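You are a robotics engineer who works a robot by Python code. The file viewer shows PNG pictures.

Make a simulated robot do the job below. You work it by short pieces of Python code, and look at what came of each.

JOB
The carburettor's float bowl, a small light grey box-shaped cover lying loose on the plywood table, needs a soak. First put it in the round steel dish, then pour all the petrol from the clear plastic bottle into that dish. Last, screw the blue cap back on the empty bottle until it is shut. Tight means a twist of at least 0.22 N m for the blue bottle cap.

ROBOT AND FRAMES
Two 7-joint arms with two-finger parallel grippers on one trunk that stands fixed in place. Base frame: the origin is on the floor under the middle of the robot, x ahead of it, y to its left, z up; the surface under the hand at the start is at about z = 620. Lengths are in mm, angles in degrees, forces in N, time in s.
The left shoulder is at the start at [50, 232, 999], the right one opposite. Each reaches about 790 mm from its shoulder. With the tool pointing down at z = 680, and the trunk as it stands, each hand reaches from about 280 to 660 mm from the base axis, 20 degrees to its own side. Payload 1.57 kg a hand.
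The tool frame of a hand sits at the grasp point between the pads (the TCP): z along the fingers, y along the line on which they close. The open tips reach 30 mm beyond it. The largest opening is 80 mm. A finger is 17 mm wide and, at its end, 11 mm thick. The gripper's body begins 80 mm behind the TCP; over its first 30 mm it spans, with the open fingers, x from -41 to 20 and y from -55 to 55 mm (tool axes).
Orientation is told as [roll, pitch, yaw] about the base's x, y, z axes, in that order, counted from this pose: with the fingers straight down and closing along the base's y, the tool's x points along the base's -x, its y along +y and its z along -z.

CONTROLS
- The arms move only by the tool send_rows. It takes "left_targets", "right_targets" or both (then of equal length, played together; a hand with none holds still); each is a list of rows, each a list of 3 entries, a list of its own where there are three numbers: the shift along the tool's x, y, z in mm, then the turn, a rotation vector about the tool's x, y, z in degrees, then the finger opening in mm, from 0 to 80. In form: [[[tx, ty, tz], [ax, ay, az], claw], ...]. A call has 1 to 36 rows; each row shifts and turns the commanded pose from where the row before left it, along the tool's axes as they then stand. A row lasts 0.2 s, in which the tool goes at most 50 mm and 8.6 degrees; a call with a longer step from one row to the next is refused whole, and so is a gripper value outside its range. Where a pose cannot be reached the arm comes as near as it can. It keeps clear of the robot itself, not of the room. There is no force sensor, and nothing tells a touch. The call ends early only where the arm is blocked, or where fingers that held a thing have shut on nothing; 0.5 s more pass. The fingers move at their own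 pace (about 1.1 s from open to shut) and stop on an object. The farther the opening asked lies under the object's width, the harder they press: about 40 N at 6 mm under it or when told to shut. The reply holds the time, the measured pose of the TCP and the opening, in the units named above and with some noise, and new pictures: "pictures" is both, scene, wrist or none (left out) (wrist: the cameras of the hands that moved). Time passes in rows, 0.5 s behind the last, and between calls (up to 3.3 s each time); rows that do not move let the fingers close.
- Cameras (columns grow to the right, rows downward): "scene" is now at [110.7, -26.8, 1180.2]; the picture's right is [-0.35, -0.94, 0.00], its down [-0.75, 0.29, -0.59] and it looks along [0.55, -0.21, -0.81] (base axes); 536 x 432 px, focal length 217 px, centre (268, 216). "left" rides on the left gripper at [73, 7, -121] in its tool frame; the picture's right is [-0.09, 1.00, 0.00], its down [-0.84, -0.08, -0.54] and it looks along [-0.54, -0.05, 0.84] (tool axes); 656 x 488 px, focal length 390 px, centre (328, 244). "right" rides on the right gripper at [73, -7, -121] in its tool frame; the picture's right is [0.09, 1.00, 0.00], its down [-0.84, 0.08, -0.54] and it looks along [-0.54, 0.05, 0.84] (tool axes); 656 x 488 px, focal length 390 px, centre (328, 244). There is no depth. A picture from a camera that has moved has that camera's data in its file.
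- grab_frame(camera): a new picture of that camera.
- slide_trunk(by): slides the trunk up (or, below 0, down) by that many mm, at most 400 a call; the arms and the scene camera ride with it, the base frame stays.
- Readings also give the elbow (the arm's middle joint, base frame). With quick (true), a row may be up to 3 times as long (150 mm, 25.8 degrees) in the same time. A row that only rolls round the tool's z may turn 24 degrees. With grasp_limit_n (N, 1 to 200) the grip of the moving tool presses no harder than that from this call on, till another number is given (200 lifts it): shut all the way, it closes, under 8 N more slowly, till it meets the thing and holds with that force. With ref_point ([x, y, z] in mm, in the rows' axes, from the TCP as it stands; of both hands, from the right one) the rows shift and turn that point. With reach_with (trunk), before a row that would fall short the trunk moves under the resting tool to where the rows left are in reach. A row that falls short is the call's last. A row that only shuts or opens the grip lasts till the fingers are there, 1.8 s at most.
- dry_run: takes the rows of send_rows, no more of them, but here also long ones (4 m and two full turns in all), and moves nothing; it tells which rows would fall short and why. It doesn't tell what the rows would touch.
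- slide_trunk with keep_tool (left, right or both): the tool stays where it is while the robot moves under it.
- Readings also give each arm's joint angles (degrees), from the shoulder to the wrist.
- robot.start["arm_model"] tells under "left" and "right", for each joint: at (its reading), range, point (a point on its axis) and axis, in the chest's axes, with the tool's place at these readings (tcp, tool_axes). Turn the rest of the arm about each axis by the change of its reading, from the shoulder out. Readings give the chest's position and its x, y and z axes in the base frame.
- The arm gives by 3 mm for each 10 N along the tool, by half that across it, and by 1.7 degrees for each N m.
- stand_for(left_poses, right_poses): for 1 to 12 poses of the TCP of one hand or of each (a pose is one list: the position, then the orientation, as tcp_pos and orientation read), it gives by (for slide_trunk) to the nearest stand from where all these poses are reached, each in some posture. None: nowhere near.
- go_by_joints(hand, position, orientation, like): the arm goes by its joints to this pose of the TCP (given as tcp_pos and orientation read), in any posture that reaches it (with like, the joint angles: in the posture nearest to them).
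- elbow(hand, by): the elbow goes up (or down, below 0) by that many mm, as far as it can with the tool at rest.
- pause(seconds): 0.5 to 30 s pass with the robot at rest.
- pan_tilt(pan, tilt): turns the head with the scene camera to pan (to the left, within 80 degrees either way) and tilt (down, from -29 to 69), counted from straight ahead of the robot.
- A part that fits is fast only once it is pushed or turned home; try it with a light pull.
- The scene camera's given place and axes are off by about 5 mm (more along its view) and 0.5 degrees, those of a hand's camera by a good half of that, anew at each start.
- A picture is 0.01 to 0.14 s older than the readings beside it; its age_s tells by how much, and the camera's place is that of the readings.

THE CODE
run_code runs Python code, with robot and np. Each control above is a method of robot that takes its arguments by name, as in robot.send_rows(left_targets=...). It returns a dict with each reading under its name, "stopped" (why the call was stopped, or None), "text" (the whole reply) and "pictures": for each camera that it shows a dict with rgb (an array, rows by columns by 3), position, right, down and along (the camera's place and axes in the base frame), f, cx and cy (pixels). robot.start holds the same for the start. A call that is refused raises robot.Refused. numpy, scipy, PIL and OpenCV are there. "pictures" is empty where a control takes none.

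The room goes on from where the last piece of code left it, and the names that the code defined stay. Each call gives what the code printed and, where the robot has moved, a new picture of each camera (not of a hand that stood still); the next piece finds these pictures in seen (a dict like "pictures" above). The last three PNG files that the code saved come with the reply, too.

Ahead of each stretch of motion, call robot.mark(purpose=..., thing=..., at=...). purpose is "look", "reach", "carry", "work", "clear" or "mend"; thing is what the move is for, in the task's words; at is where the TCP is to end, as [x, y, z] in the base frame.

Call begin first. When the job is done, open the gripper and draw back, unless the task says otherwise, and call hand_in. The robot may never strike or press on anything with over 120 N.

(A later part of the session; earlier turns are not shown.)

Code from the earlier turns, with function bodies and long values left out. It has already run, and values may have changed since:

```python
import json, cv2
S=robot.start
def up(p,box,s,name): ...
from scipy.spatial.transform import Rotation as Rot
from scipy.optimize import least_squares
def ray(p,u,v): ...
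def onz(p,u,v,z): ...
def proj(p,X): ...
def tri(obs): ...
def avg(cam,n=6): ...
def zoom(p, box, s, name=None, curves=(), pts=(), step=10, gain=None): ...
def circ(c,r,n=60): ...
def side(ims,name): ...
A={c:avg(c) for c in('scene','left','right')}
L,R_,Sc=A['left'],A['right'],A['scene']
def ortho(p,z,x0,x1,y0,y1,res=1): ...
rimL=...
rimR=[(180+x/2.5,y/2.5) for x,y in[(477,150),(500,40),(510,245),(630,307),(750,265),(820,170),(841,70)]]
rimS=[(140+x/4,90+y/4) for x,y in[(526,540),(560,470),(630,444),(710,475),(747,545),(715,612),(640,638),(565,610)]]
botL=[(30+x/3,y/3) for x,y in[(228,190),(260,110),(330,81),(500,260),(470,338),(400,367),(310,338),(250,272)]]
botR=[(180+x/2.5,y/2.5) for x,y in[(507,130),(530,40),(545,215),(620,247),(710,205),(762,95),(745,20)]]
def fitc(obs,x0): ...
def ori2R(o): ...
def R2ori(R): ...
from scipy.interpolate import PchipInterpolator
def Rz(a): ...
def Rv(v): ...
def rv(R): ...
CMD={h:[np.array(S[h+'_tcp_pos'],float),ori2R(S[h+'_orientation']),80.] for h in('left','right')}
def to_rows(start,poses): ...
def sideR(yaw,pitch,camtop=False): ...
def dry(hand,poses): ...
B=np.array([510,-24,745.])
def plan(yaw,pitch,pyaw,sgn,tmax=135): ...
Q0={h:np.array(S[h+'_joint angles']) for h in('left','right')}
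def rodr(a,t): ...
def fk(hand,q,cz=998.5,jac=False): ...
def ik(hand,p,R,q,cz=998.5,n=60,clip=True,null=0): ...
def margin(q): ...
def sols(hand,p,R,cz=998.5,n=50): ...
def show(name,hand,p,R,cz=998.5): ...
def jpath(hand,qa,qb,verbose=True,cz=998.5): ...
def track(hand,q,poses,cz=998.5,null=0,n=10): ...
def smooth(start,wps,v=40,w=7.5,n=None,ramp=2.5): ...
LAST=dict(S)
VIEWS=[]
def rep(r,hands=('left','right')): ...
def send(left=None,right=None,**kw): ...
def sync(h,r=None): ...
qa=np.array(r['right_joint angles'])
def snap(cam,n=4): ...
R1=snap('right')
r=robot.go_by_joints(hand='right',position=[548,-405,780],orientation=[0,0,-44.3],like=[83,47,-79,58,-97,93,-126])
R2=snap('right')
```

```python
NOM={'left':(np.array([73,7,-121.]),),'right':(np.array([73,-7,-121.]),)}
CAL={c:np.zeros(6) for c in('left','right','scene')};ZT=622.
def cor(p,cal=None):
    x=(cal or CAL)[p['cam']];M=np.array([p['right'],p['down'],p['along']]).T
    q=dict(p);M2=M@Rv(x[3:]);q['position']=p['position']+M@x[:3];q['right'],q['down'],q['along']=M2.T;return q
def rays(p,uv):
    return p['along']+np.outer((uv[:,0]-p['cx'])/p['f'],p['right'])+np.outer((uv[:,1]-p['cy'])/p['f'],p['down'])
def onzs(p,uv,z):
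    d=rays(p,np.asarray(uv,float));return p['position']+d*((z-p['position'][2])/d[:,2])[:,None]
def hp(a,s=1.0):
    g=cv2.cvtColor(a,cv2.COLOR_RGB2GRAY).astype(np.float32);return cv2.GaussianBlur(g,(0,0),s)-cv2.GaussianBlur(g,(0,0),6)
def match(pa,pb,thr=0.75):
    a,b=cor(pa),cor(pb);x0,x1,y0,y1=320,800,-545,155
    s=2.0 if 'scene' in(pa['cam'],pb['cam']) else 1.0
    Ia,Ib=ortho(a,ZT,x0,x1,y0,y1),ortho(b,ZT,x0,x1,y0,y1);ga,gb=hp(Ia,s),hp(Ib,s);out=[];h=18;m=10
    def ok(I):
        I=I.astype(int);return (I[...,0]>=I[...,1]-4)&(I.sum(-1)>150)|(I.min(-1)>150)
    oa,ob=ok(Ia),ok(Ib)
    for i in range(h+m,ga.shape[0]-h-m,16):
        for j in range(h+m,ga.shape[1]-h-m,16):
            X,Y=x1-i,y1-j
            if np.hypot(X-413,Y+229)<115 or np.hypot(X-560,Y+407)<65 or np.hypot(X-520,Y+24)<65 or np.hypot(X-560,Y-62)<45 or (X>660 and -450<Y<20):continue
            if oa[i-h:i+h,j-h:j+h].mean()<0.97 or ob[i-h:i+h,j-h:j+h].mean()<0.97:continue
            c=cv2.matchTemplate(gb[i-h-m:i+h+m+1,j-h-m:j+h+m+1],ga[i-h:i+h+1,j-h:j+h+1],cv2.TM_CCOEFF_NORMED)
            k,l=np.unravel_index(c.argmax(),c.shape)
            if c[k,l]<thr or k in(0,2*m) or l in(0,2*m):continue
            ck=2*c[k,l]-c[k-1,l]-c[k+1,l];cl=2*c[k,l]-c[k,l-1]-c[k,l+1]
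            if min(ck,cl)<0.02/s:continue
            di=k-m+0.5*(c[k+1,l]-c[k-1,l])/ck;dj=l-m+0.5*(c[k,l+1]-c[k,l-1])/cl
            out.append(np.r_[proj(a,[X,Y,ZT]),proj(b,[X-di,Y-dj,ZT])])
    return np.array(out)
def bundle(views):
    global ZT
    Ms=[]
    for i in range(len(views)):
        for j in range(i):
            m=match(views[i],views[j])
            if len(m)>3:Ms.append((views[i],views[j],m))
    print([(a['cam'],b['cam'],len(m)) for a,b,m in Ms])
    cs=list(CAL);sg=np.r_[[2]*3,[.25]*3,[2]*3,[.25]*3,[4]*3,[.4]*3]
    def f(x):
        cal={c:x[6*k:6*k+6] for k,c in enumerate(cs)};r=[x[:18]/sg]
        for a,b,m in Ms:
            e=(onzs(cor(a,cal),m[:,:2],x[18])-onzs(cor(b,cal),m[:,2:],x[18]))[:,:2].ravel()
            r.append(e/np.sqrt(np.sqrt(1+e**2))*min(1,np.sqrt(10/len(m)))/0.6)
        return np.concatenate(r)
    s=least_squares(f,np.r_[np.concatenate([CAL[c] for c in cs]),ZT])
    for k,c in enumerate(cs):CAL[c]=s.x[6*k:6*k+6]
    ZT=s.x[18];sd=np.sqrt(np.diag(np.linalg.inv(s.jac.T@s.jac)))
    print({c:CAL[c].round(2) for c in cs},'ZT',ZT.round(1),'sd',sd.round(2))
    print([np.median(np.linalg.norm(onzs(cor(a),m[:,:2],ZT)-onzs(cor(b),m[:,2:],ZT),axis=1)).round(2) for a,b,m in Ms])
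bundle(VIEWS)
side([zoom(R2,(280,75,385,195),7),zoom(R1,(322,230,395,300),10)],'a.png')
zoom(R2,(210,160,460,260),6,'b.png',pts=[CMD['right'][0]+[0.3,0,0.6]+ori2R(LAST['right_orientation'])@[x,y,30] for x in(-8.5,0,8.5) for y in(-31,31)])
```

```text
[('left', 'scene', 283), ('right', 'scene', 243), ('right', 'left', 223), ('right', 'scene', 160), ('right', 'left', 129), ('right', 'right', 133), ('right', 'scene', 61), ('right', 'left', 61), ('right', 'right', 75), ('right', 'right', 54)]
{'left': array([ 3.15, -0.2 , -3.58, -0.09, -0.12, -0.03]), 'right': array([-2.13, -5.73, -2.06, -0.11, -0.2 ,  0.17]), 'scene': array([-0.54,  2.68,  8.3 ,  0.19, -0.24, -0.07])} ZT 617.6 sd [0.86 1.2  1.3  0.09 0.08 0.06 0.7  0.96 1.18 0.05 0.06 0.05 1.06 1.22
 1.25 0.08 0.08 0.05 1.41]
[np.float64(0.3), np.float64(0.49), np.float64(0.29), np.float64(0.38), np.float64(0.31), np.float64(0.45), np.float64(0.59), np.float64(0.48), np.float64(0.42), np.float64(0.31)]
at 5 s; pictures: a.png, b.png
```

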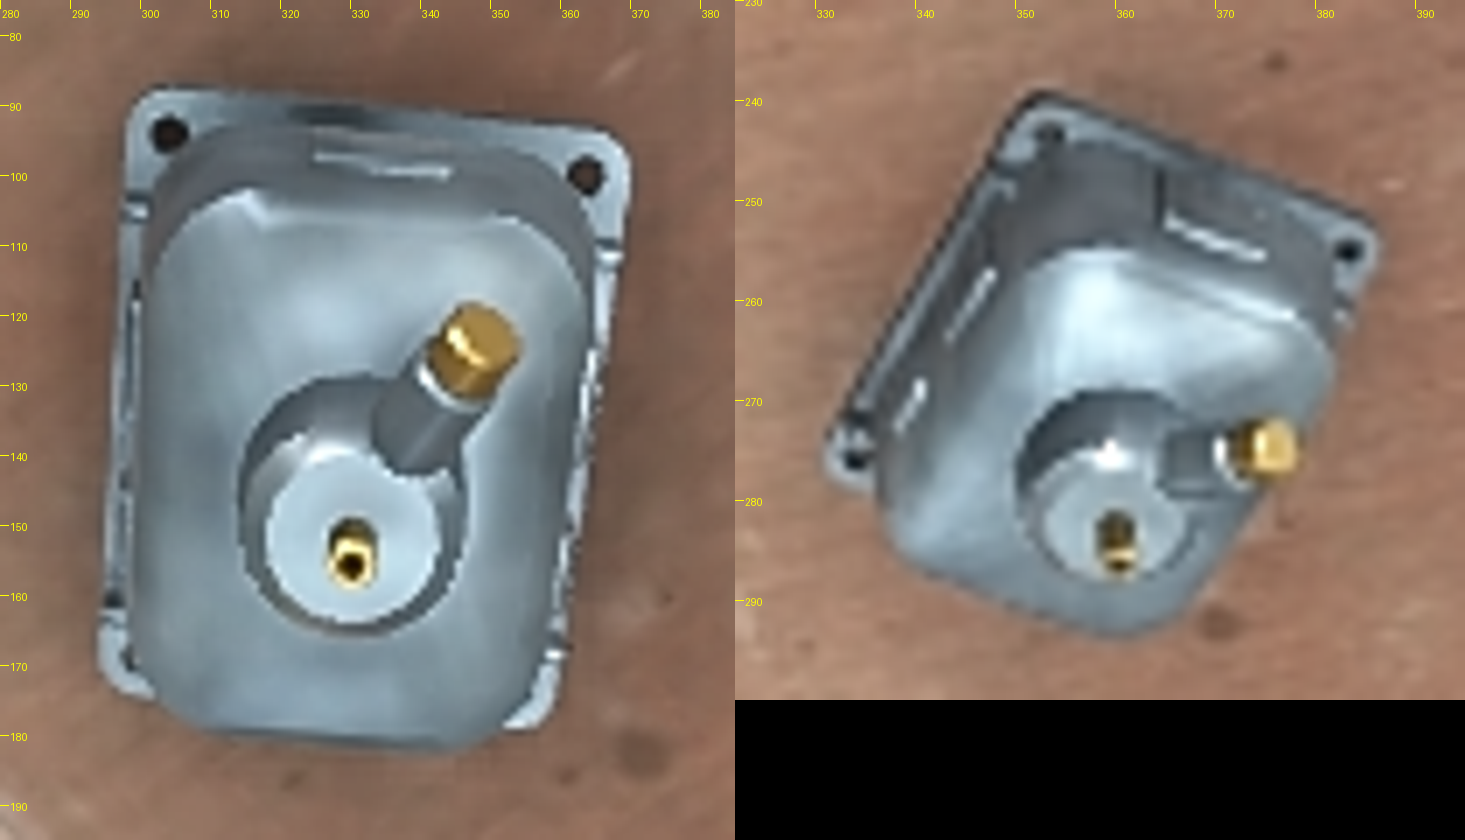

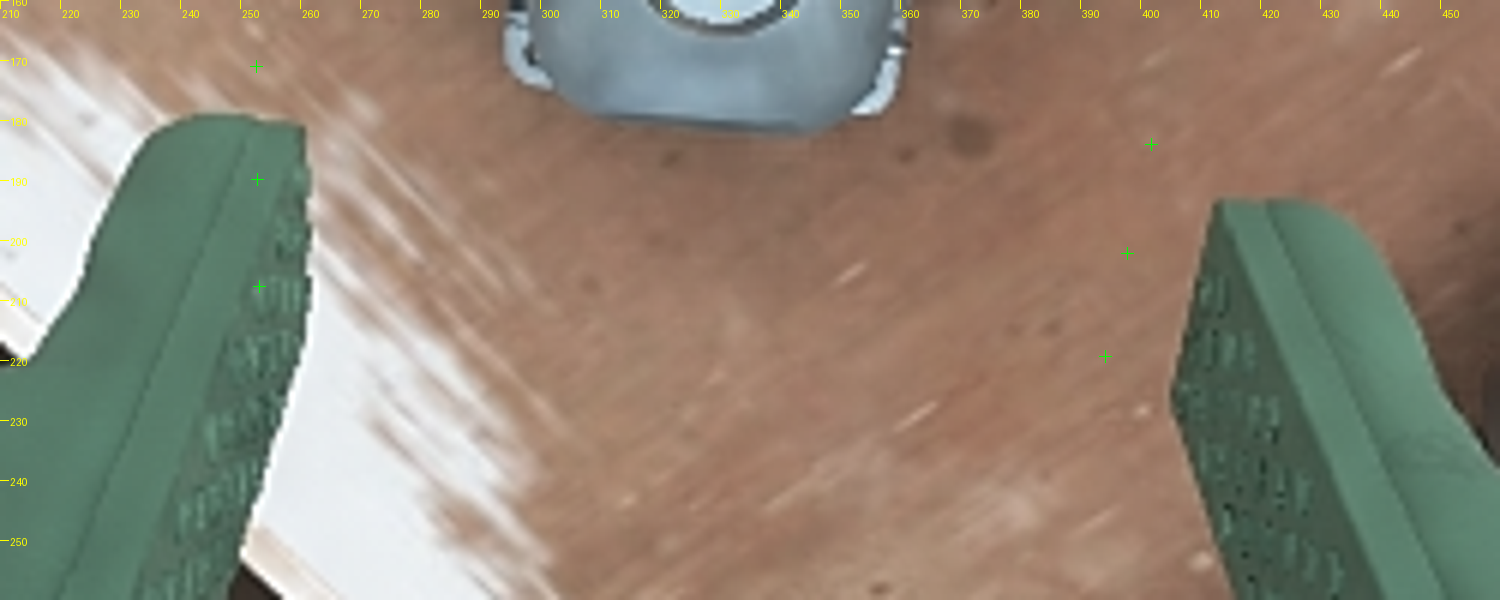

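```python
def toolpts(p,X):
    h=p['cam'];rd=p['read'];return np.array(rd[h+'_tcp_pos'])+np.array(X,float)@ori2R(rd[h+'_orientation']).T
TIPS=[(R2,[[8.5,-31,30],[8.5,31,30],[-8.5,-31,30],[-8.5,31,30]],[[260.7,181],[412.3,193.2],[260.5,217],[405,226]]),
      (L,[[8.5,-40,30],[8.5,40,30],[-8.5,-40,30],[-8.5,40,30]],[[229.3,183],[424,166],[237,217],[422.7,202]])]
def bundle(views):
    global ZT
    Ms=[]
    for i in range(len(views)):
        for j in range(i):
            m=match(views[i],views[j])
            if len(m)>3:Ms.append((views[i],views[j],m))
    cs=list(CAL);sg=np.r_[[2.5]*3,[.25]*3,[2.5]*3,[.25]*3,[4,4,7],[.4]*3]
    def f(x):
        cal={c:x[6*k:6*k+6] for k,c in enumerate(cs)};r=[x[:18]/sg,[(x[18]-620)/3],x[19:]/1.5]
        for p,X,uv in TIPS:r.append((proj(cor(p,cal),toolpts(p,np.array(X)+[x[19],0,x[20]]))-uv).ravel()/1.5)
        for a,b,m in Ms:
            e=(onzs(cor(a,cal),m[:,:2],x[18])-onzs(cor(b,cal),m[:,2:],x[18]))[:,:2].ravel()
            r.append(e/np.sqrt(np.sqrt(1+e**2))*min(1,np.sqrt(4/len(m)))/0.6)
        return np.concatenate(r)
    s=least_squares(f,np.r_[np.concatenate([CAL[c] for c in cs]),ZT,0,0])
    for k,c in enumerate(cs):CAL[c]=s.x[6*k:6*k+6]
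    ZT=s.x[18];sd=np.sqrt(np.diag(np.linalg.inv(s.jac.T@s.jac)))
    print({c:CAL[c].round(2) for c in cs},'ZT',ZT.round(1),'+-',sd[18].round(1),s.x[19:].round(1))
    print([float(np.median(np.linalg.norm(onzs(cor(a),m[:,:2],ZT)-onzs(cor(b),m[:,2:],ZT),axis=1)).round(2)) for a,b,m in Ms])
    for p,X,uv in TIPS:print((proj(cor(p),toolpts(p,X))-uv).round(1).tolist())
bundle(VIEWS)
l,r0,sc,r1,r2=[cor(p) for p in(L,R_,Sc,R1,R2)]
print('hole1',tri([(r0,285.2,124.4),(l,64.6,164.4),(r1,353.5,243.3),(r2,304.3,94.1)]))
print('hole2',tri([(r0,305.9,147.2),(l,90.8,180.3),(r1,383.4,255),(r2,363.6,100)]))
print('hole3',tri([(r0,257.1,150),(r1,333.9,275.8)]))
print('pin',tri([(r0,278.7,158.5),(l,57.3,194.9),(r2,330.3,155.7),(r1,360.4,286.5)]))
print('captop',tri([(r0,615,183.3),(l,370.9,164.4),(sc,189.6,219.6)]))
print('mouth',tri([(l,302.8,199.5),(sc,204.6,173.3)]))
print(fitc([(l,rimL),(r0,rimR),(sc,rimS)],[415,-230,670,78]),fitc([(l,botL),(r0,botR)],[415,-230,625,60]))
Rb=ori2R([0,0,-44.3])
for u,v,z in[(297,120,3),(366,130,3),(330,89.7,3),(355,179,3),(299,173.8,3),(299.5,135,15),(362.5,138,15)]:
    print((Rb.T@(onz(r2,u,v,ZT+z)-[556,-407,ZT])).round(1))
```

```text
{'left': array([-0.96,  1.12, -1.14,  0.05,  0.01,  0.08]), 'right': array([-2.74, -5.2 , -0.11,  0.02, -0.3 ,  0.2 ]), 'scene': array([ 0.51,  1.62, 11.18,  0.1 , -0.19, -0.02])} ZT 616.1 +- 1.2 [ 2.6 -1.7]
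[0.47, 0.56, 0.48, 0.57, 0.69, 0.85, 0.68, 0.8, 0.5, 0.59]
[[0.7, 3.2], [-2.0, 3.2], [1.1, 3.1], [-2.4, 5.1]]
[[2.3, 3.5], [-3.2, 4.1], [3.2, 4.2], [-3.2, 4.5]]
hole1 (array([ 520.8, -408.3,  619.8]), [array([ 0.1, -0.2]), array([ 0.2, -0.1]), array([-0. ,  0.3]), array([-0.3,  0.2])])
hole2 (array([ 549.7, -379.2,  619.8]), [array([ 0.1, -0.2]), array([ 0.1, -0.3]), array([0. , 0.4]), array([-0. ,  0.4])])
hole3 (array([ 560.3, -446.9,  617.7]), [array([-0.2, -0.1]), array([ 0.2, -0.1])])
pin (array([ 554.3, -412.6,  659.5]), [array([-0.2,  0. ]), array([-0. ,  0.4]), array([-0.4, -0.5]), array([ 0.3, -0.4])])
captop (array([561.1,  61.2, 630.4]), [array([ 0. , -0.2]), array([-0.2,  0.1]), array([-0.2, -0. ])])
mouth (array([511.7, -24.7, 833.3]), [array([ 0.5, -0.2]), array([ 0.2, -0.1])])
(array([ 411.5, -232.9,  662.8,   79.7]), np.float64(1.35)) (array([ 412.1, -232.8,  618.5,   60.6]), np.float64(0.41))
[  6.3 -29.5  -3. ]
[ 3.7 20.2 -3. ]
[28.6 -8.1 -3. ]
[-34.5  17.1  -3. ]
[-34.2 -26.1  -3. ]
[ -0.5 -26.6 -15. ]
[  1.4  17.1 -15. ]
at 5 s; pictures: none, as the robot has not moved
```

```python
D=np.array([412,-232.8,0]);BW=np.array([554.7,-412.7,655.]);Rb=ori2R([0,0,-44.6]);B=np.array([511.7,-24.7,742.])
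def uv_(a):return np.array([np.cos(np.radians(a)),np.sin(np.radians(a)),0])
def plan(dyaw,yaw,pitch,pyaw,sgn,tmax=135):
    Rd=ori2R([0,0,dyaw]);c=D+18*uv_(dyaw+180)
    ps=[(BW,Rb,62),(BW+[0,0,70],Rb,62),(c+[0,0,735],Rd,62),(c+[0,0,657],Rd,62),(c+[0,0,740],Rd,62)]
    Rg=sideR(yaw,pitch,True)
    ps+=[(B-100*uv_(yaw)+[0,0,30],Rg,80),(B,Rg,80),(B+[0,0,70],Rg,80)]
    for t,z in[(45,800),(80,720),(100,700),(tmax,700),(60,780)]:
        W=Rv(uv_(pyaw)*sgn*t)@Rz(pyaw-yaw)
        ps.append((D-30*uv_(pyaw)+[0,0,z]-W@[0,0,91],W@Rg,80))
    ps+=[(B+[0,0,70],Rg,80),(B,Rg,80),(B-100*uv_(yaw)+[0,0,30],Rg,80)]
    return ps
for a in[(-110,70,10,70,-1),(-110,70,10,70,1),(-110,75,15,60,-1),(-100,80,10,80,1),(-100,80,10,80,-1),(-115,65,10,55,-1),(-110,70,20,70,-1),(-110,70,0,70,-1)]:
    print(a,dry('right',plan(*a))['text'])
for sg in(-1,1):
  for q,e in track('right',np.array(LAST['right_joint angles']),plan(-110,72,12,70,sg)):print(q.round(),round(e,1),fk('right',q)[2][3].round())
```

```text
(-110, 70, 10, 70, -1) right hand would fall short: row 11, 12, 13 (row 11: joint 7 at its end (1 is at the shoulder); short by 10.0 mm and 18.0 degrees; another posture of the arm reaches the last pose; with reach_with the robot looks for a place from which the rows are in reach)
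(-110, 70, 10, 70, 1) every row is in reach
(-110, 75, 15, 60, -1) right hand would fall short: row 11, 12, 13 (row 11: joint 7 at its end (1 is at the shoulder); short by 8.0 mm and 14.0 degrees; another posture of the arm reaches the last pose; with reach_with the robot looks for a place from which the rows are in reach)
(-100, 80, 10, 80, 1) every row is in reach
(-100, 80, 10, 80, -1) right hand would fall short: row 11, 12, 13 (row 11: joint 7 at its end (1 is at the shoulder); short by 10.0 mm and 21.0 degrees; another posture of the arm reaches the last pose; with reach_with the robot looks for a place from which the rows are in reach)
(-115, 65, 10, 55, -1) right hand would fall short: row 11, 12, 13 (row 11: joint 7 at its end (1 is at the shoulder); short by 7.0 mm and 14.0 degrees; another posture of the arm reaches the last pose; with reach_with the robot looks for a place from which the rows are in reach)
(-110, 70, 20, 70, -1) right hand would fall short: row 11, 12, 13 (row 11: joint 7 at its end (1 is at the shoulder); short by 9.0 mm and 15.0 degrees; another posture of the arm reaches the last pose; with reach_with the robot looks for a place from which the rows are in reach)
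(-110, 70, 0, 70, -1) right hand would fall short: row 10, 11, 12, 13 (row 10: joint 7 at its end (1 is at the shoulder); short by 3.0 mm and 3.0 degrees; another posture of the arm reaches the last pose; with reach_with the robot looks for a place from which the rows are in reach)
[  71.   41.  -80.   44.  -99.   78. -132.] 0.0 [ 276. -409.  925.]
[  78.   45.  -79.   52.  -98.   87. -129.] 0.1 [ 270. -425.  955.]
[  72.   50.  -78.  108. -101.   92.  -13.] 0.0 [ 247. -444.  939.]
[  64.   48.  -82.  103. -109.   83.  -15.] 0.1 [ 243. -437.  909.]
[  73.   50.  -78.  108. -101.   93.  -13.] 0.1 [ 247. -445.  941.]
[ 33.  51. -48.  96. -47.  40. -81.] 0.1 [ 169. -453.  843.]
[ 40.  35. -57.  86. -55.  33. -78.] 0.0 [ 220. -389.  815.]
[ 49.  41. -61.  94. -59.  30. -63.] 0.1 [ 235. -411.  853.]
[   6.   57.  -17.   85.  -35.   55. -144.] 0.0 [  86. -475.  834.]
[   9.   27.   13.   71.  -68.   77. -172.] 2.0 [ 110. -369.  744.]
[  17.   10.   37.   71.  -90.   96. -172.] 61.0 [ 149. -296.  728.]
[  19.    4.   45.   79.  -90.  105. -172.] 154.5 [ 158. -267.  726.]
[  15.   11.   35.   81.  -95.   97. -141.] 128.5 [ 143. -298.  726.]
[  25.  -14.   11.   94. -122.   91.  -64.] 0.0 [ 190. -165.  747.]
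[  21.  -13.   13.   86. -120.   87.  -75.] 0.1 [ 171. -169.  737.]
[  19.   -5.   21.   96. -112.   99.  -69.] 0.0 [ 165. -214.  727.]
[  71.   41.  -80.   44.  -99.   78. -132.] 0.0 [ 276. -409.  925.]
[  78.   45.  -79.   52.  -98.   87. -129.] 0.1 [ 270. -425.  955.]
[  72.   50.  -78.  108. -101.   92.  -13.] 0.0 [ 247. -444.  939.]
[  64.   48.  -82.  103. -109.   83.  -15.] 0.1 [ 243. -437.  909.]
[  73.   50.  -78.  108. -101.   93.  -13.] 0.1 [ 247. -445.  941.]
[ 33.  51. -48.  96. -47.  40. -81.] 0.1 [ 169. -453.  843.]
[ 40.  35. -57.  86. -55.  33. -78.] 0.0 [ 220. -389.  815.]
[ 49.  41. -61.  94. -59.  30. -63.] 0.1 [ 235. -411.  853.]
[  5.  77. -42. 101. -11.  57. -77.] 0.0 [  72. -517.  922.]
[  7.  71. -49.  94.  -9.  65. -51.] 0.1 [  77. -506.  892.]
[  9.  71. -52.  93.  -4.  68. -34.] 0.0 [  80. -506.  892.]
[ 14.  74. -55.  95.   5.  69.   0.] 0.1 [  85. -511.  909.]
[  7.  77. -45. 101.  -8.  59. -66.] 0.0 [  73. -516.  922.]
[ 49.  40. -59.  94. -60.  31. -62.] 0.0 [ 234. -409.  850.]
[ 39.  35. -55.  86. -57.  34. -77.] 0.1 [ 219. -388.  812.]
[ 33.  51. -46.  96. -48.  41. -80.] 0.0 [ 168. -452.  840.]
at 5 s; pictures: scene
```

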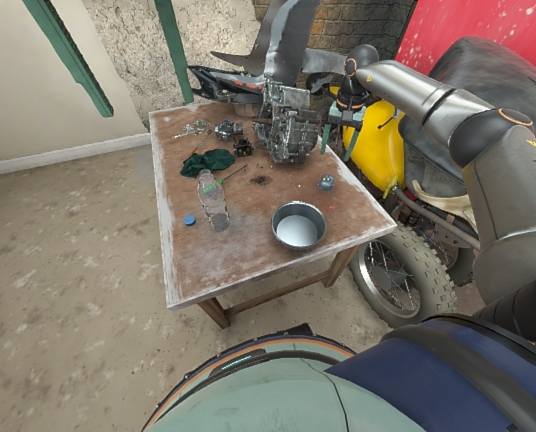

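```python
robot.mark(purpose='reach',thing='float bowl',at=BW.tolist())
ps=smooth(CMD['right'],[(BW+[0,0,55],Rb,62),(BW,Rb,62)],v=30)
r=send(right=ps+[(BW,Rb,0)],grasp_limit_n=20)
R3=snap('right')
```

```text
8 rows
t 9.1 stopped None chest [-1.2, 3.4, 998.8]
right [561.9, -405.3, 675.5] [1.9, -1.1, -44.8] open 26.6 q [72.4, 41.2, -78.8, 46.1, -98.5, 78.6, -131.1] el [273.0, -410.6, 932.1] err [ 7.2  7.4 20.5] [ 0.58 -2.12 -0.18]
at 9 s; pictures: scene, right
```

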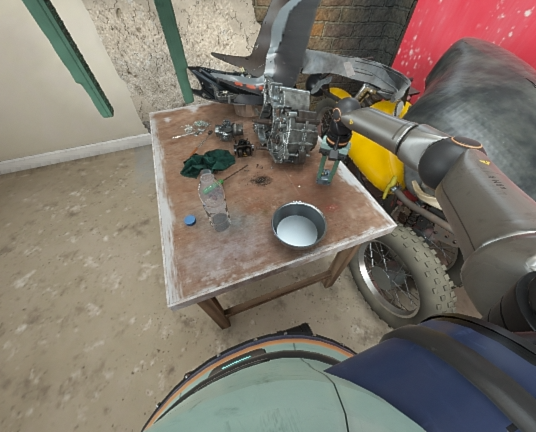

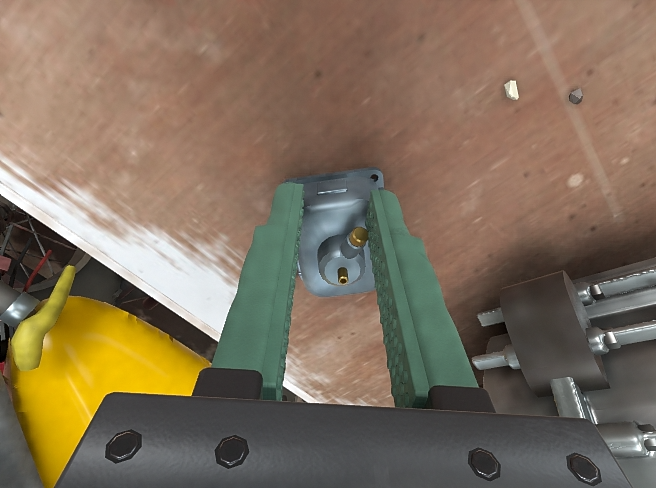

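```python
print(r['text'])
print([(p.round(1).tolist(),round(g)) for p,_,g in ps])
robot.mark(purpose='mend',thing='float bowl',at=(BW+[0,0,35]).tolist())
r=send(right=[(BW+[0,0,9],Rb,0),(BW+[0,0,19],Rb,0)])
print(r['text'])
```

```text
clock: 9.1
left_tcp_pos: [408.0, 11.7, 1070.0]
left_orientation: [-0.2, -0.1, 0.0]
left_opening: 80.2
left_joint angles: [120.3, 5.5, -77.1, 65.8, 113.4, -115.2, 69.0]
left_elbow: [302.8, 240.3, 1150.6]
right_tcp_pos: [561.9, -405.3, 675.5]
right_orientation: [1.9, -1.1, -44.8]
right_opening: 26.6
right_joint angles: [72.4, 41.2, -78.8, 46.1, -98.5, 78.6, -131.1]
right_elbow: [273.0, -410.6, 932.1]
right joints allow a turn about the tool's z of: [300.0, -40.0]
trunk travel left (down, up): [-167.0, 276.0]
chest position: [-1.2, 3.4, 998.8]
chest axes: [[1.0, 0.0, 0.0031], [0.0, 1.0, -0.0029], [-0.0031, 0.0029, 1.0]]
head pan, tilt: [-20.7, 53.7]
[([548.8, -405.9, 774.7], 62), ([551.0, -408.5, 758.6], 62), ([553.9, -411.8, 731.6], 62), ([554.7, -412.7, 704.3], 62), ([554.7, -412.7, 676.9], 62), ([554.7, -412.7, 660.5], 62), ([554.7, -412.7, 655.0], 62)]
2 rows
t 10.8 stopped stopped in row 2 (right hand): the held thing left the tool; the commanded pose is now the measured one chest [-0.4, -0.7, 998.1]
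right [555.0, -413.1, 675.6] [0.0, 0.3, -44.3] open 5.7 q [73.0, 41.7, -79.3, 46.2, -98.5, 80.9, -131.7] el [275.3, -415.2, 931.9] err [ 0.3 -0.4  1.6] [0.21 0.21 0.3 ]
clock: 10.8
left_tcp_pos: [409.9, 9.4, 1070.1]
left_orientation: [-0.1, 0.0, 0.1]
left_opening: 80.2
left_joint angles: [120.3, 5.5, -77.1, 65.7, 113.4, -115.3, 69.0]
left_elbow: [302.8, 240.3, 1150.6]
right_tcp_pos: [555.0, -413.1, 675.6]
right_orientation: [0.0, 0.3, -44.3]
right_opening: 5.7
right_joint angles: [73.0, 41.7, -79.3, 46.2, -98.5, 80.9, -131.7]
right_elbow: [275.3, -415.2, 931.9]
right joints allow a turn about the tool's z of: [300.0, -40.0]
trunk travel left (down, up): [-167.0, 276.0]
chest position: [-0.4, -0.7, 998.1]
chest axes: [[1.0, 0.0, 0.0003], [0.0, 1.0, -0.0002], [-0.0003, 0.0002, 1.0]]
head pan, tilt: [-20.7, 53.7]
stopped in row 2 (right hand): the held thing left the tool; the commanded pose is now the measured one
Traceback (most recent call last):
  File "code16", line 5, in <module>
    r=send(right=[(BW+[0,0,9],Rb,0),(BW+[0,0,19],Rb,0)])
  File "code10", line 31, in send
    if r['stopped'] or 'short' in r['text']:print(r['text']);raise RuntimeError('stopped')
                                                             ^^^^^^^^^^^^^^^^^^^^^^^^^^^^^
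RuntimeError: stopped
at 11 s; pictures: scene, right
```

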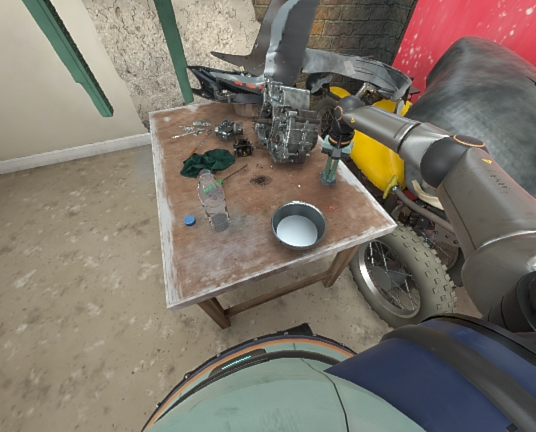

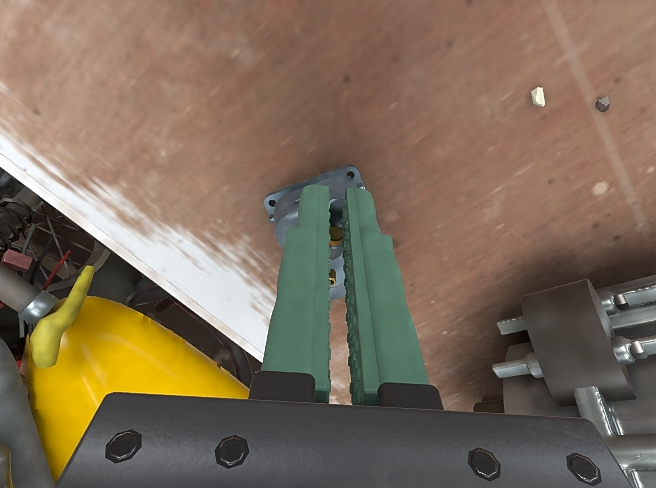

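```python
sync('right')
R4=snap('right');S4=snap('scene',6);L4=snap('left')
side([zoom(R2,(410,160,656,420),3,step=20),zoom(R3,(440,220,656,460),3.4,step=20)],'a.png')
side([zoom(R4,(470,230,656,470),3,step=20),zoom(R_,(230,210,380,340),5,step=20),zoom(R1,(360,310,470,410),4,step=20)],'b.png')
side([zoom(S4,(250,70,400,210),6),zoom(L4,(0,120,220,380),3.3,step=20)],'c.png')
```

```text
at 11 s; pictures: a.png, b.png, c.png
```

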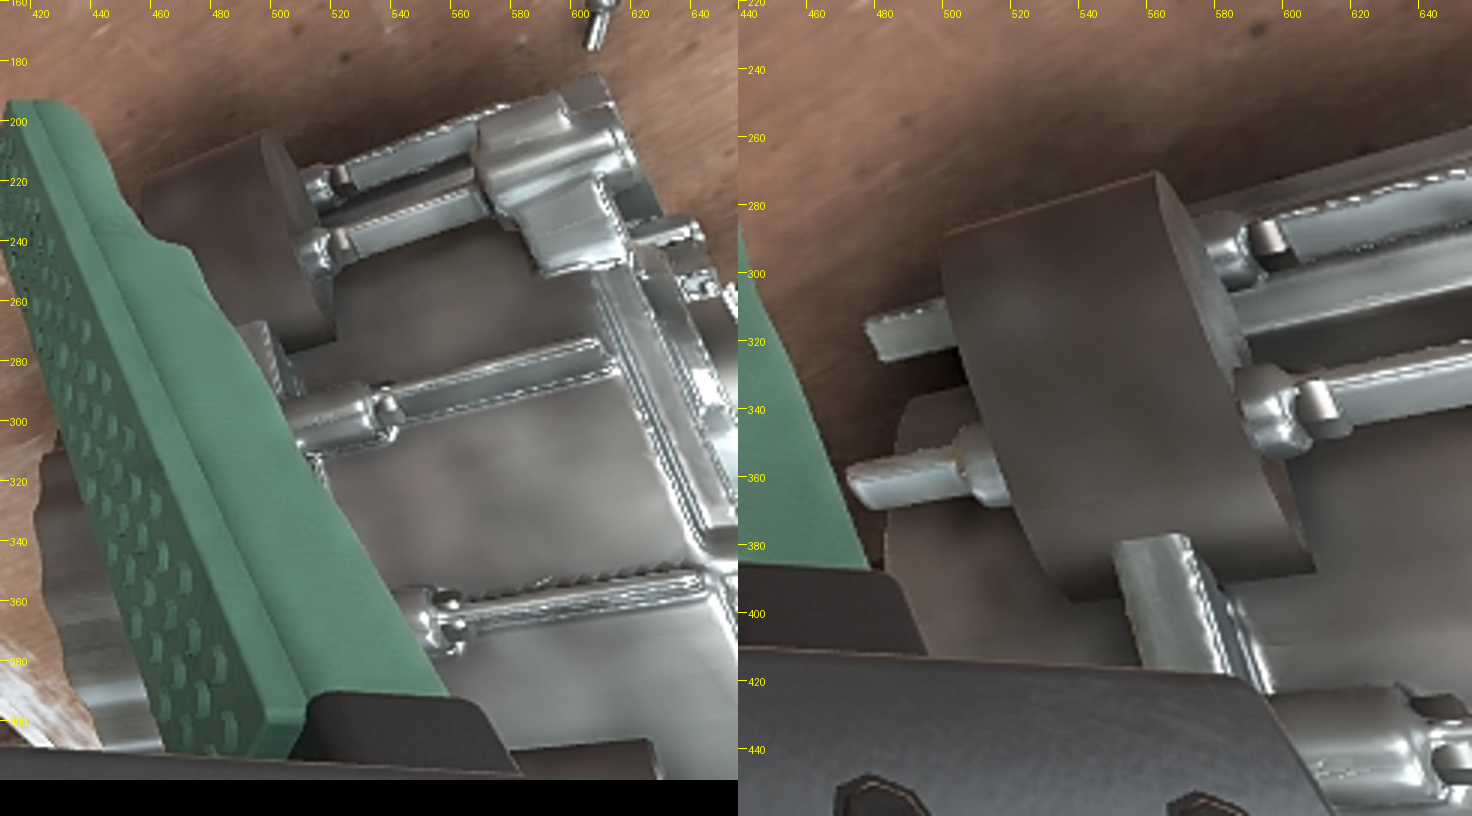

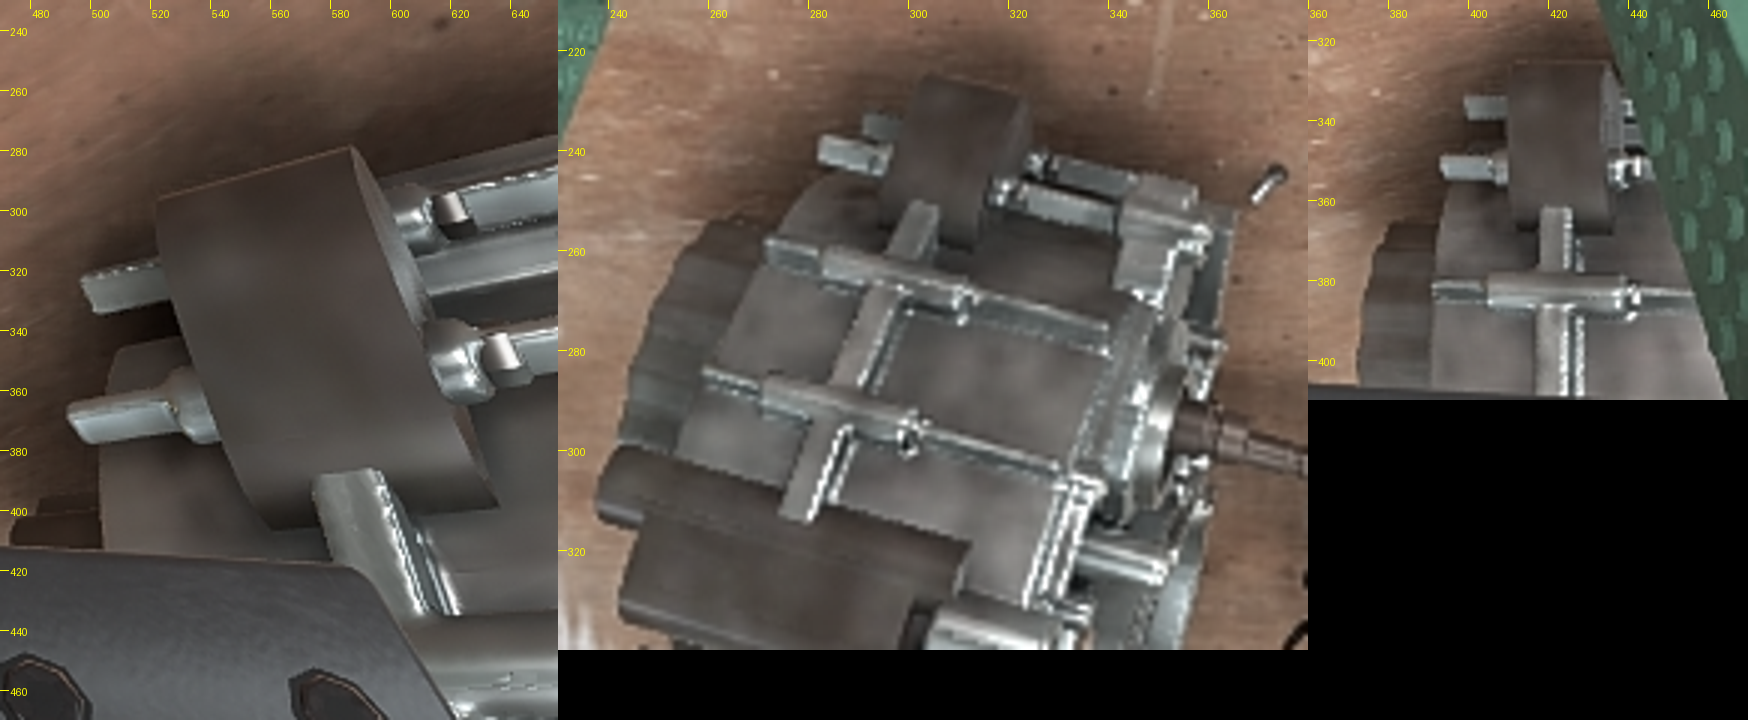

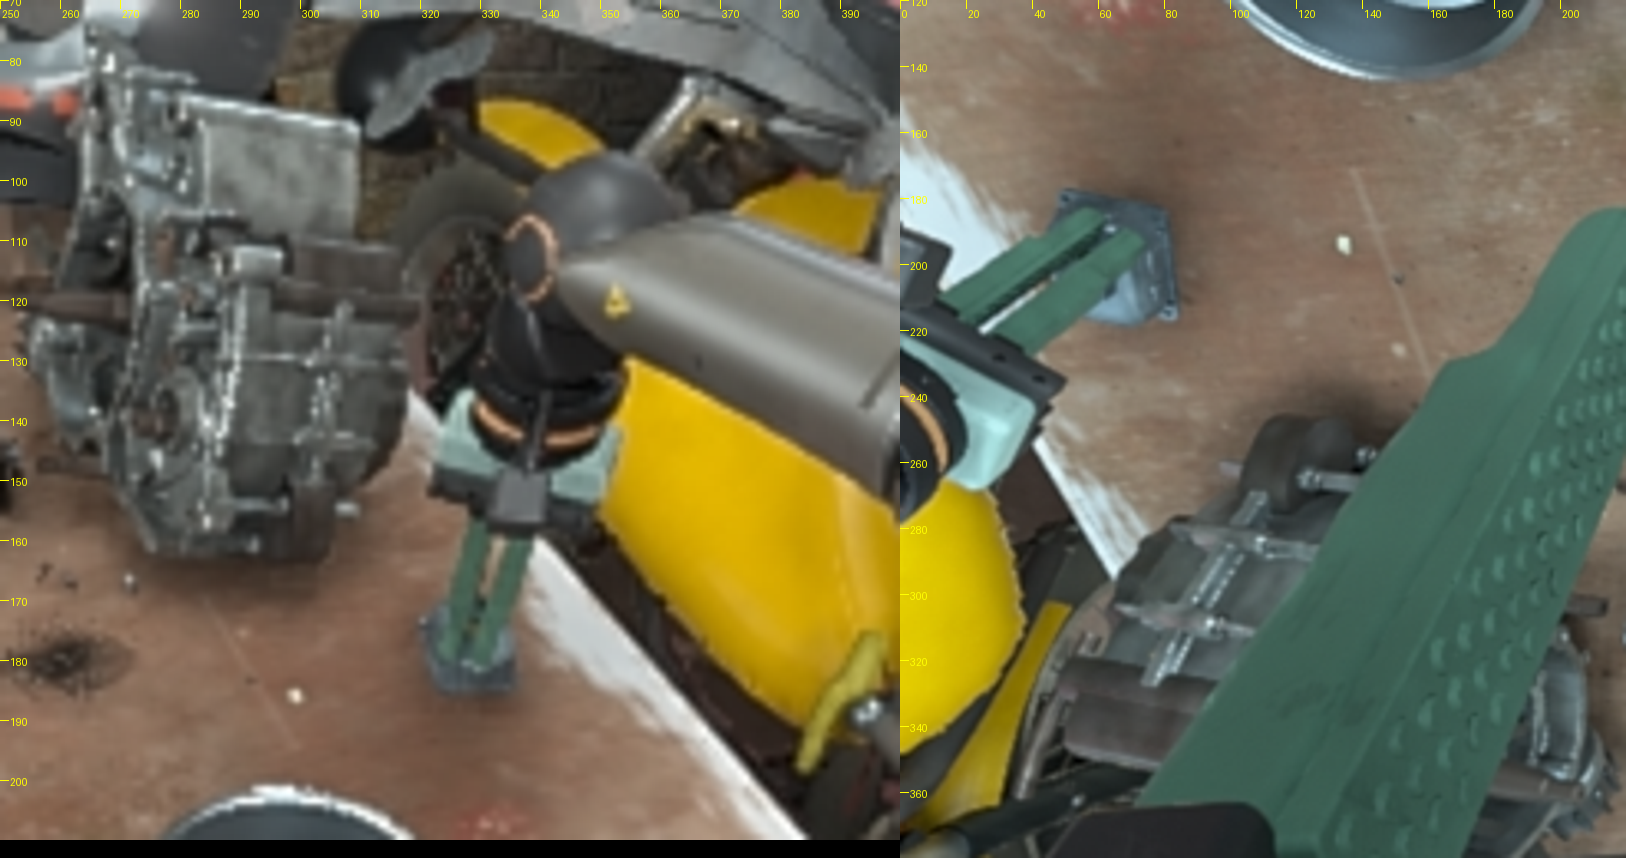

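```python
r3,r4,l4,s4=[cor(p) for p in(R3,R4,L4,S4)]
print('stud',tri([(r3,475,364),(r4,496,372),(r0,282.5,239.5),(r1,393.5,351.5)]))
print('block corner',tri([(r3,563,270),(r4,587,278),(r2,498,203)]))
print('bolt2',tri([(r2,538,297),(r0,310.5,270),(r1,441,384)]))
print('bolt3',tri([(r2,559,366),(r0,300,297),(l4,95,310)]))
print('rib end',tri([(r0,272,259),(r1,391,382)]))
print('speck',tri([(r3,511.5,89.5),(r4,538,97),(r2,461.5,79.5),(l4,134,214)]))
side([zoom(R3,(260,150,410,310),5),zoom(R4,(250,150,400,310),5)],'a.png')
for p,hs in((r4,[(272.3,203),(350.7,174.3)]),(r3,[(374.3,177.5)]),(l4,[(50,199.5),(79,205),(82,234.5)])):print([onz(p,u,v,619.8).round(1) for u,v in hs])
```

```text
stud (array([ 681.2, -405.1,  654.4]), [array([-1. ,  0.7]), array([-1. , -0.8]), array([0.1, 0.1]), array([0.6, 0.1])])
block corner (array([ 666.3, -342.6,  639.6]), [array([-1.8,  1.5]), array([-0.5,  0.2]), array([ 1.5, -1.3])])
bolt2 (array([ 692.8, -358.7,  709.9]), [array([-2.5, -0.7]), array([1.5, 0.4]), array([-0.7,  0.7])])
bolt3 (array([ 707.5, -370.7,  749.7]), [array([-2.2,  1.8]), array([ 1. , -0.2]), array([0.2, 0.1])])
rib end (array([ 690.2, -416.5,  693. ]), [array([-0.4, -0.1]), array([ 0.5, -0.1])])
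speck (array([ 583.8, -321.1,  629.2]), [array([12.6, 20. ]), array([15. , 16.1]), array([6.1, 8. ]), array([ -3.1, -15.6])])
[array([ 543.1, -443.1,  619.8]), array([ 555.7, -403.8,  619.8])]
[array([ 572.4, -387.5,  619.8])]
[array([ 577.5, -458.2,  619.8]), array([ 591.6, -415.7,  619.8]), array([ 646.6, -435.4,  619.8])]
at 11 s; pictures: a.png
```

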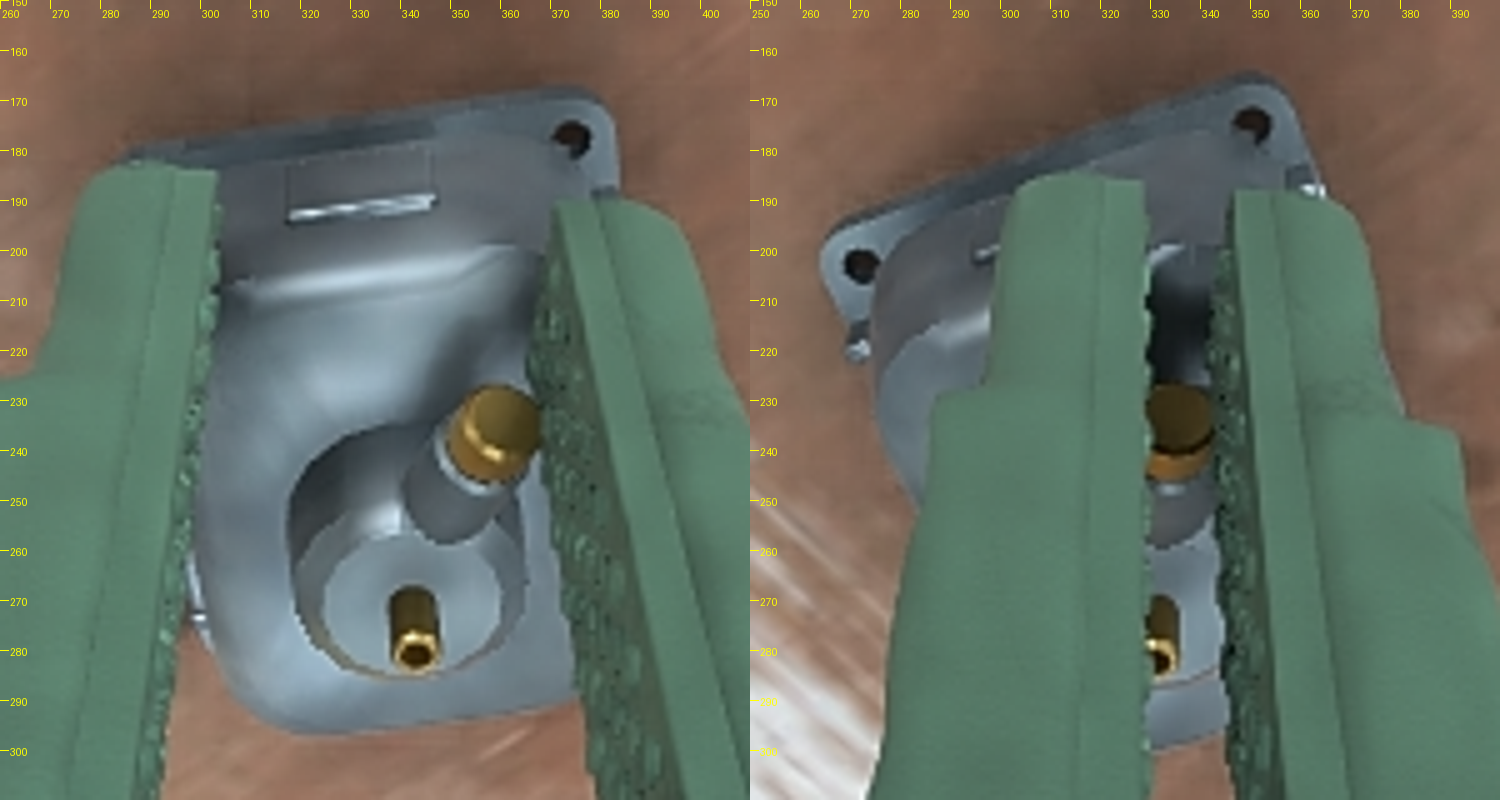

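```python
robot.mark(purpose='mend',thing='float bowl',at=[570,-430,655])
p,R,g=CMD['right']
r=send(right=[(p+[0,0,1],R,72),(p+[0,0,4],R,72),(p+[1,-1,8],R,72),(p+[2,-2,10],R,72)])
R5=snap('right');zoom(R5,(240,130,400,310),5,'a.png')
```

```text
4 rows
t 12.8 stopped None chest [-0.2, -0.8, 998.2]
right [556.5, -414.8, 684.5] [0.0, 0.3, -44.3] open 71.9 q [74.1, 41.6, -79.1, 45.7, -98.4, 82.0, -132.1] el [271.2, -411.7, 936.4] err [-0.5  0.3 -1.1] [0. 0. 0.]
at 13 s; pictures: scene, right, a.png
```

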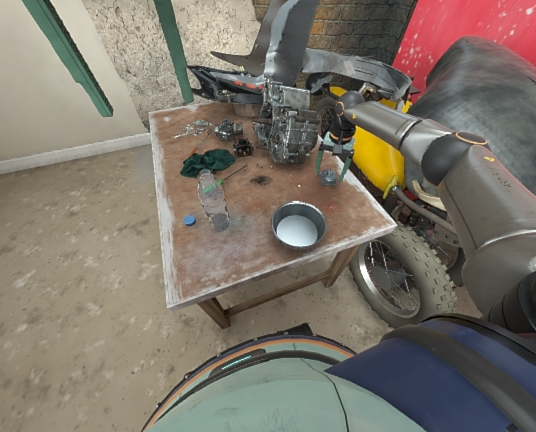

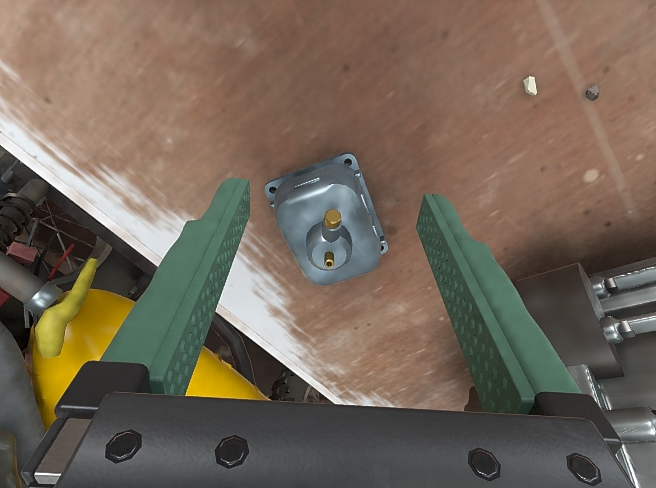

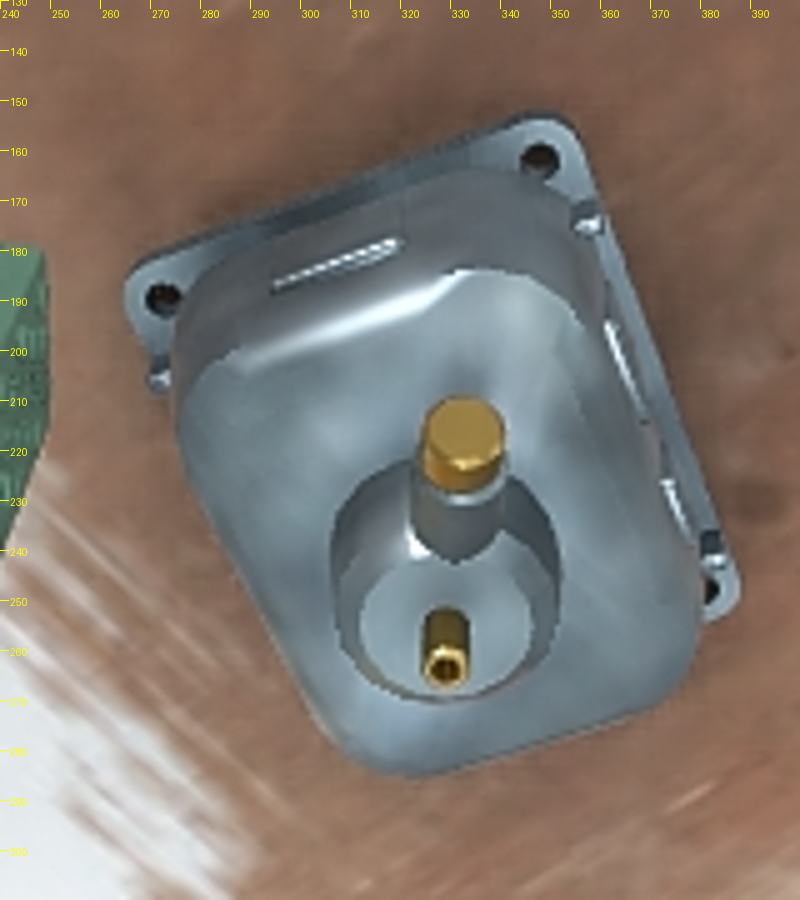

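```python
r5=cor(R5)
print('hole z',tri([(r5,347.9,162),(r4,350.5,175),(l4,78.8,184.5)]))
H=[onz(r5,u,v,619.8) for u,v in[(272.6,189.5),(347.9,162),(381,247.7)]];print(np.round(H,1))
cb=(H[0]+H[2])/2;a1=np.degrees(np.arctan2(*(H[1]-H[0])[1::-1]))-90;a2=np.degrees(np.arctan2(*(H[2]-H[1])[1::-1]));print(cb,a1,a2)
psi=(a1+a2)/2;LEAN=-8
Rb=ori2R([0,LEAN,psi])
gp=np.array([cb[0],cb[1],633.])-2*uv_(psi)   # centre of pad contact
BW=gp-Rb@[0,0,22];print(BW,ik('right',BW,Rb,LAST['right_joint angles']))
robot.mark(purpose='reach',thing='float bowl',at=BW.tolist())
ps=smooth(CMD['right'],[(BW+[0,0,22],Rb,72),(BW,Rb,72)],v=12,w=6)
print(dry('right',ps)['text'])
r=send(right=ps)
```

```text
hole z (array([ 559.2, -406.2,  611.4]), [array([0.7, 0.1]), array([-0.2,  0.6]), array([-0.1, -0.2])])
[[ 543.3 -443.8  619.8]
 [ 556.2 -404.7  619.8]
 [ 608.  -421.3  619.8]]
[ 575.65250764 -432.55882329  619.8       ] -18.235498631996634 -17.758402848656207
[ 570.83835871 -430.99489473  654.78589751] (array([  70.38379553,   43.87980068,  -80.15333643,   48.3566495 ,
       -101.16111825,   70.38359453, -157.01885308]), np.float64(0.003764376706646319))
every row is in reach
9 rows
t 14.8 stopped None chest [-0.2, -0.9, 998.2]
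right [571.4, -430.6, 653.8] [0.1, -8.2, -18.0] open 71.9 q [70.4, 43.7, -80.1, 48.1, -101.1, 70.2, -157.0] el [262.8, -418.5, 923.5] err [ 0.6  0.4 -1. ] [ 0.03 -0.22  0.01]
at 15 s; pictures: scene, right
```

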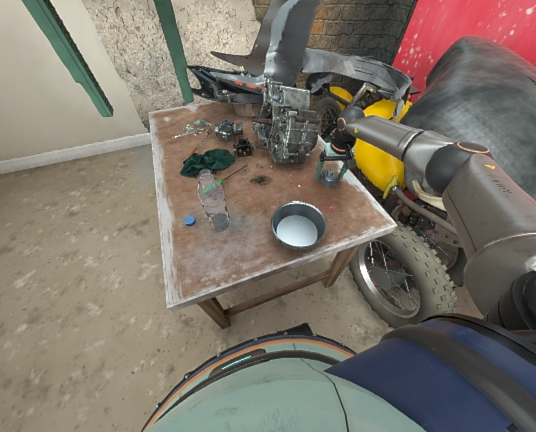

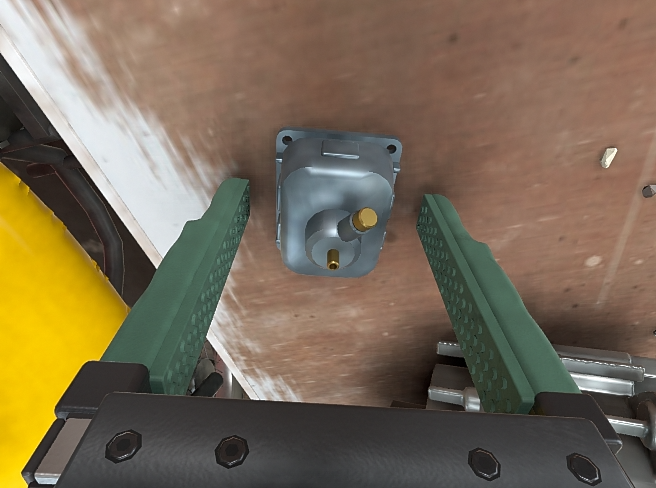

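```python
R6=snap('right')
r=send(right=[(BW,Rb,0)],grasp_limit_n=20)
```

```text
1 rows
t 16.5 stopped None chest [-0.3, -0.7, 998.2]
right [571.4, -430.8, 653.4] [0.2, -8.3, -18.0] open 43.1 q [70.3, 43.8, -80.1, 48.0, -101.1, 70.2, -157.2] el [266.5, -424.0, 926.2] err [ 0.6  0.2 -1.4] [ 0.1  -0.35  0.03]
at 17 s; pictures: scene, right
```

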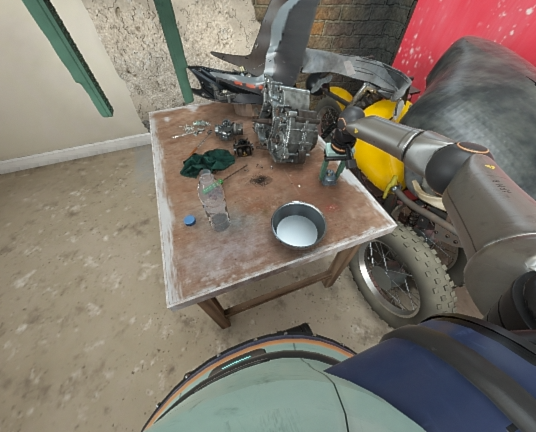

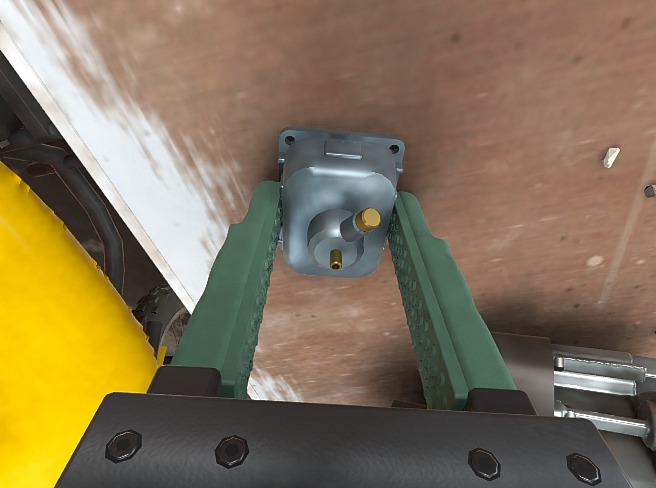

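```python
Rd=ori2R([0,LEAN,-110]);PD=D+19.5*uv_(70)+[0,0,657]
robot.mark(purpose='carry',thing='float bowl',at=PD.tolist())
ps=smooth(CMD['right'],[(BW+[-3,3,45],ori2R([0,LEAN,psi-3]),0),([500,-325,742],ori2R([0,LEAN,-62]),0),(PD+[0,0,68],ori2R([0,LEAN,-106]),0),(PD+[0,0,6],Rd,0)],v=28,w=7.5)
ps+=[(PD+[0,0,2],Rd,0),(PD,Rd,0)]
print(dry('right',ps)['text'])
r=send(right=ps)
```

```text
every row is in reach
20 rows
t 20.7 stopped None chest [-0.5, -0.7, 998.3]
right [418.6, -213.5, 657.3] [0.0, -8.2, -109.8] open 43.1 q [64.2, 41.9, -81.3, 99.7, -112.2, 92.6, -12.9] el [261.1, -413.3, 900.3] err [-0.1  1.   0.3] [-0.19  0.07  0.2 ]
at 21 s; pictures: scene, right
```

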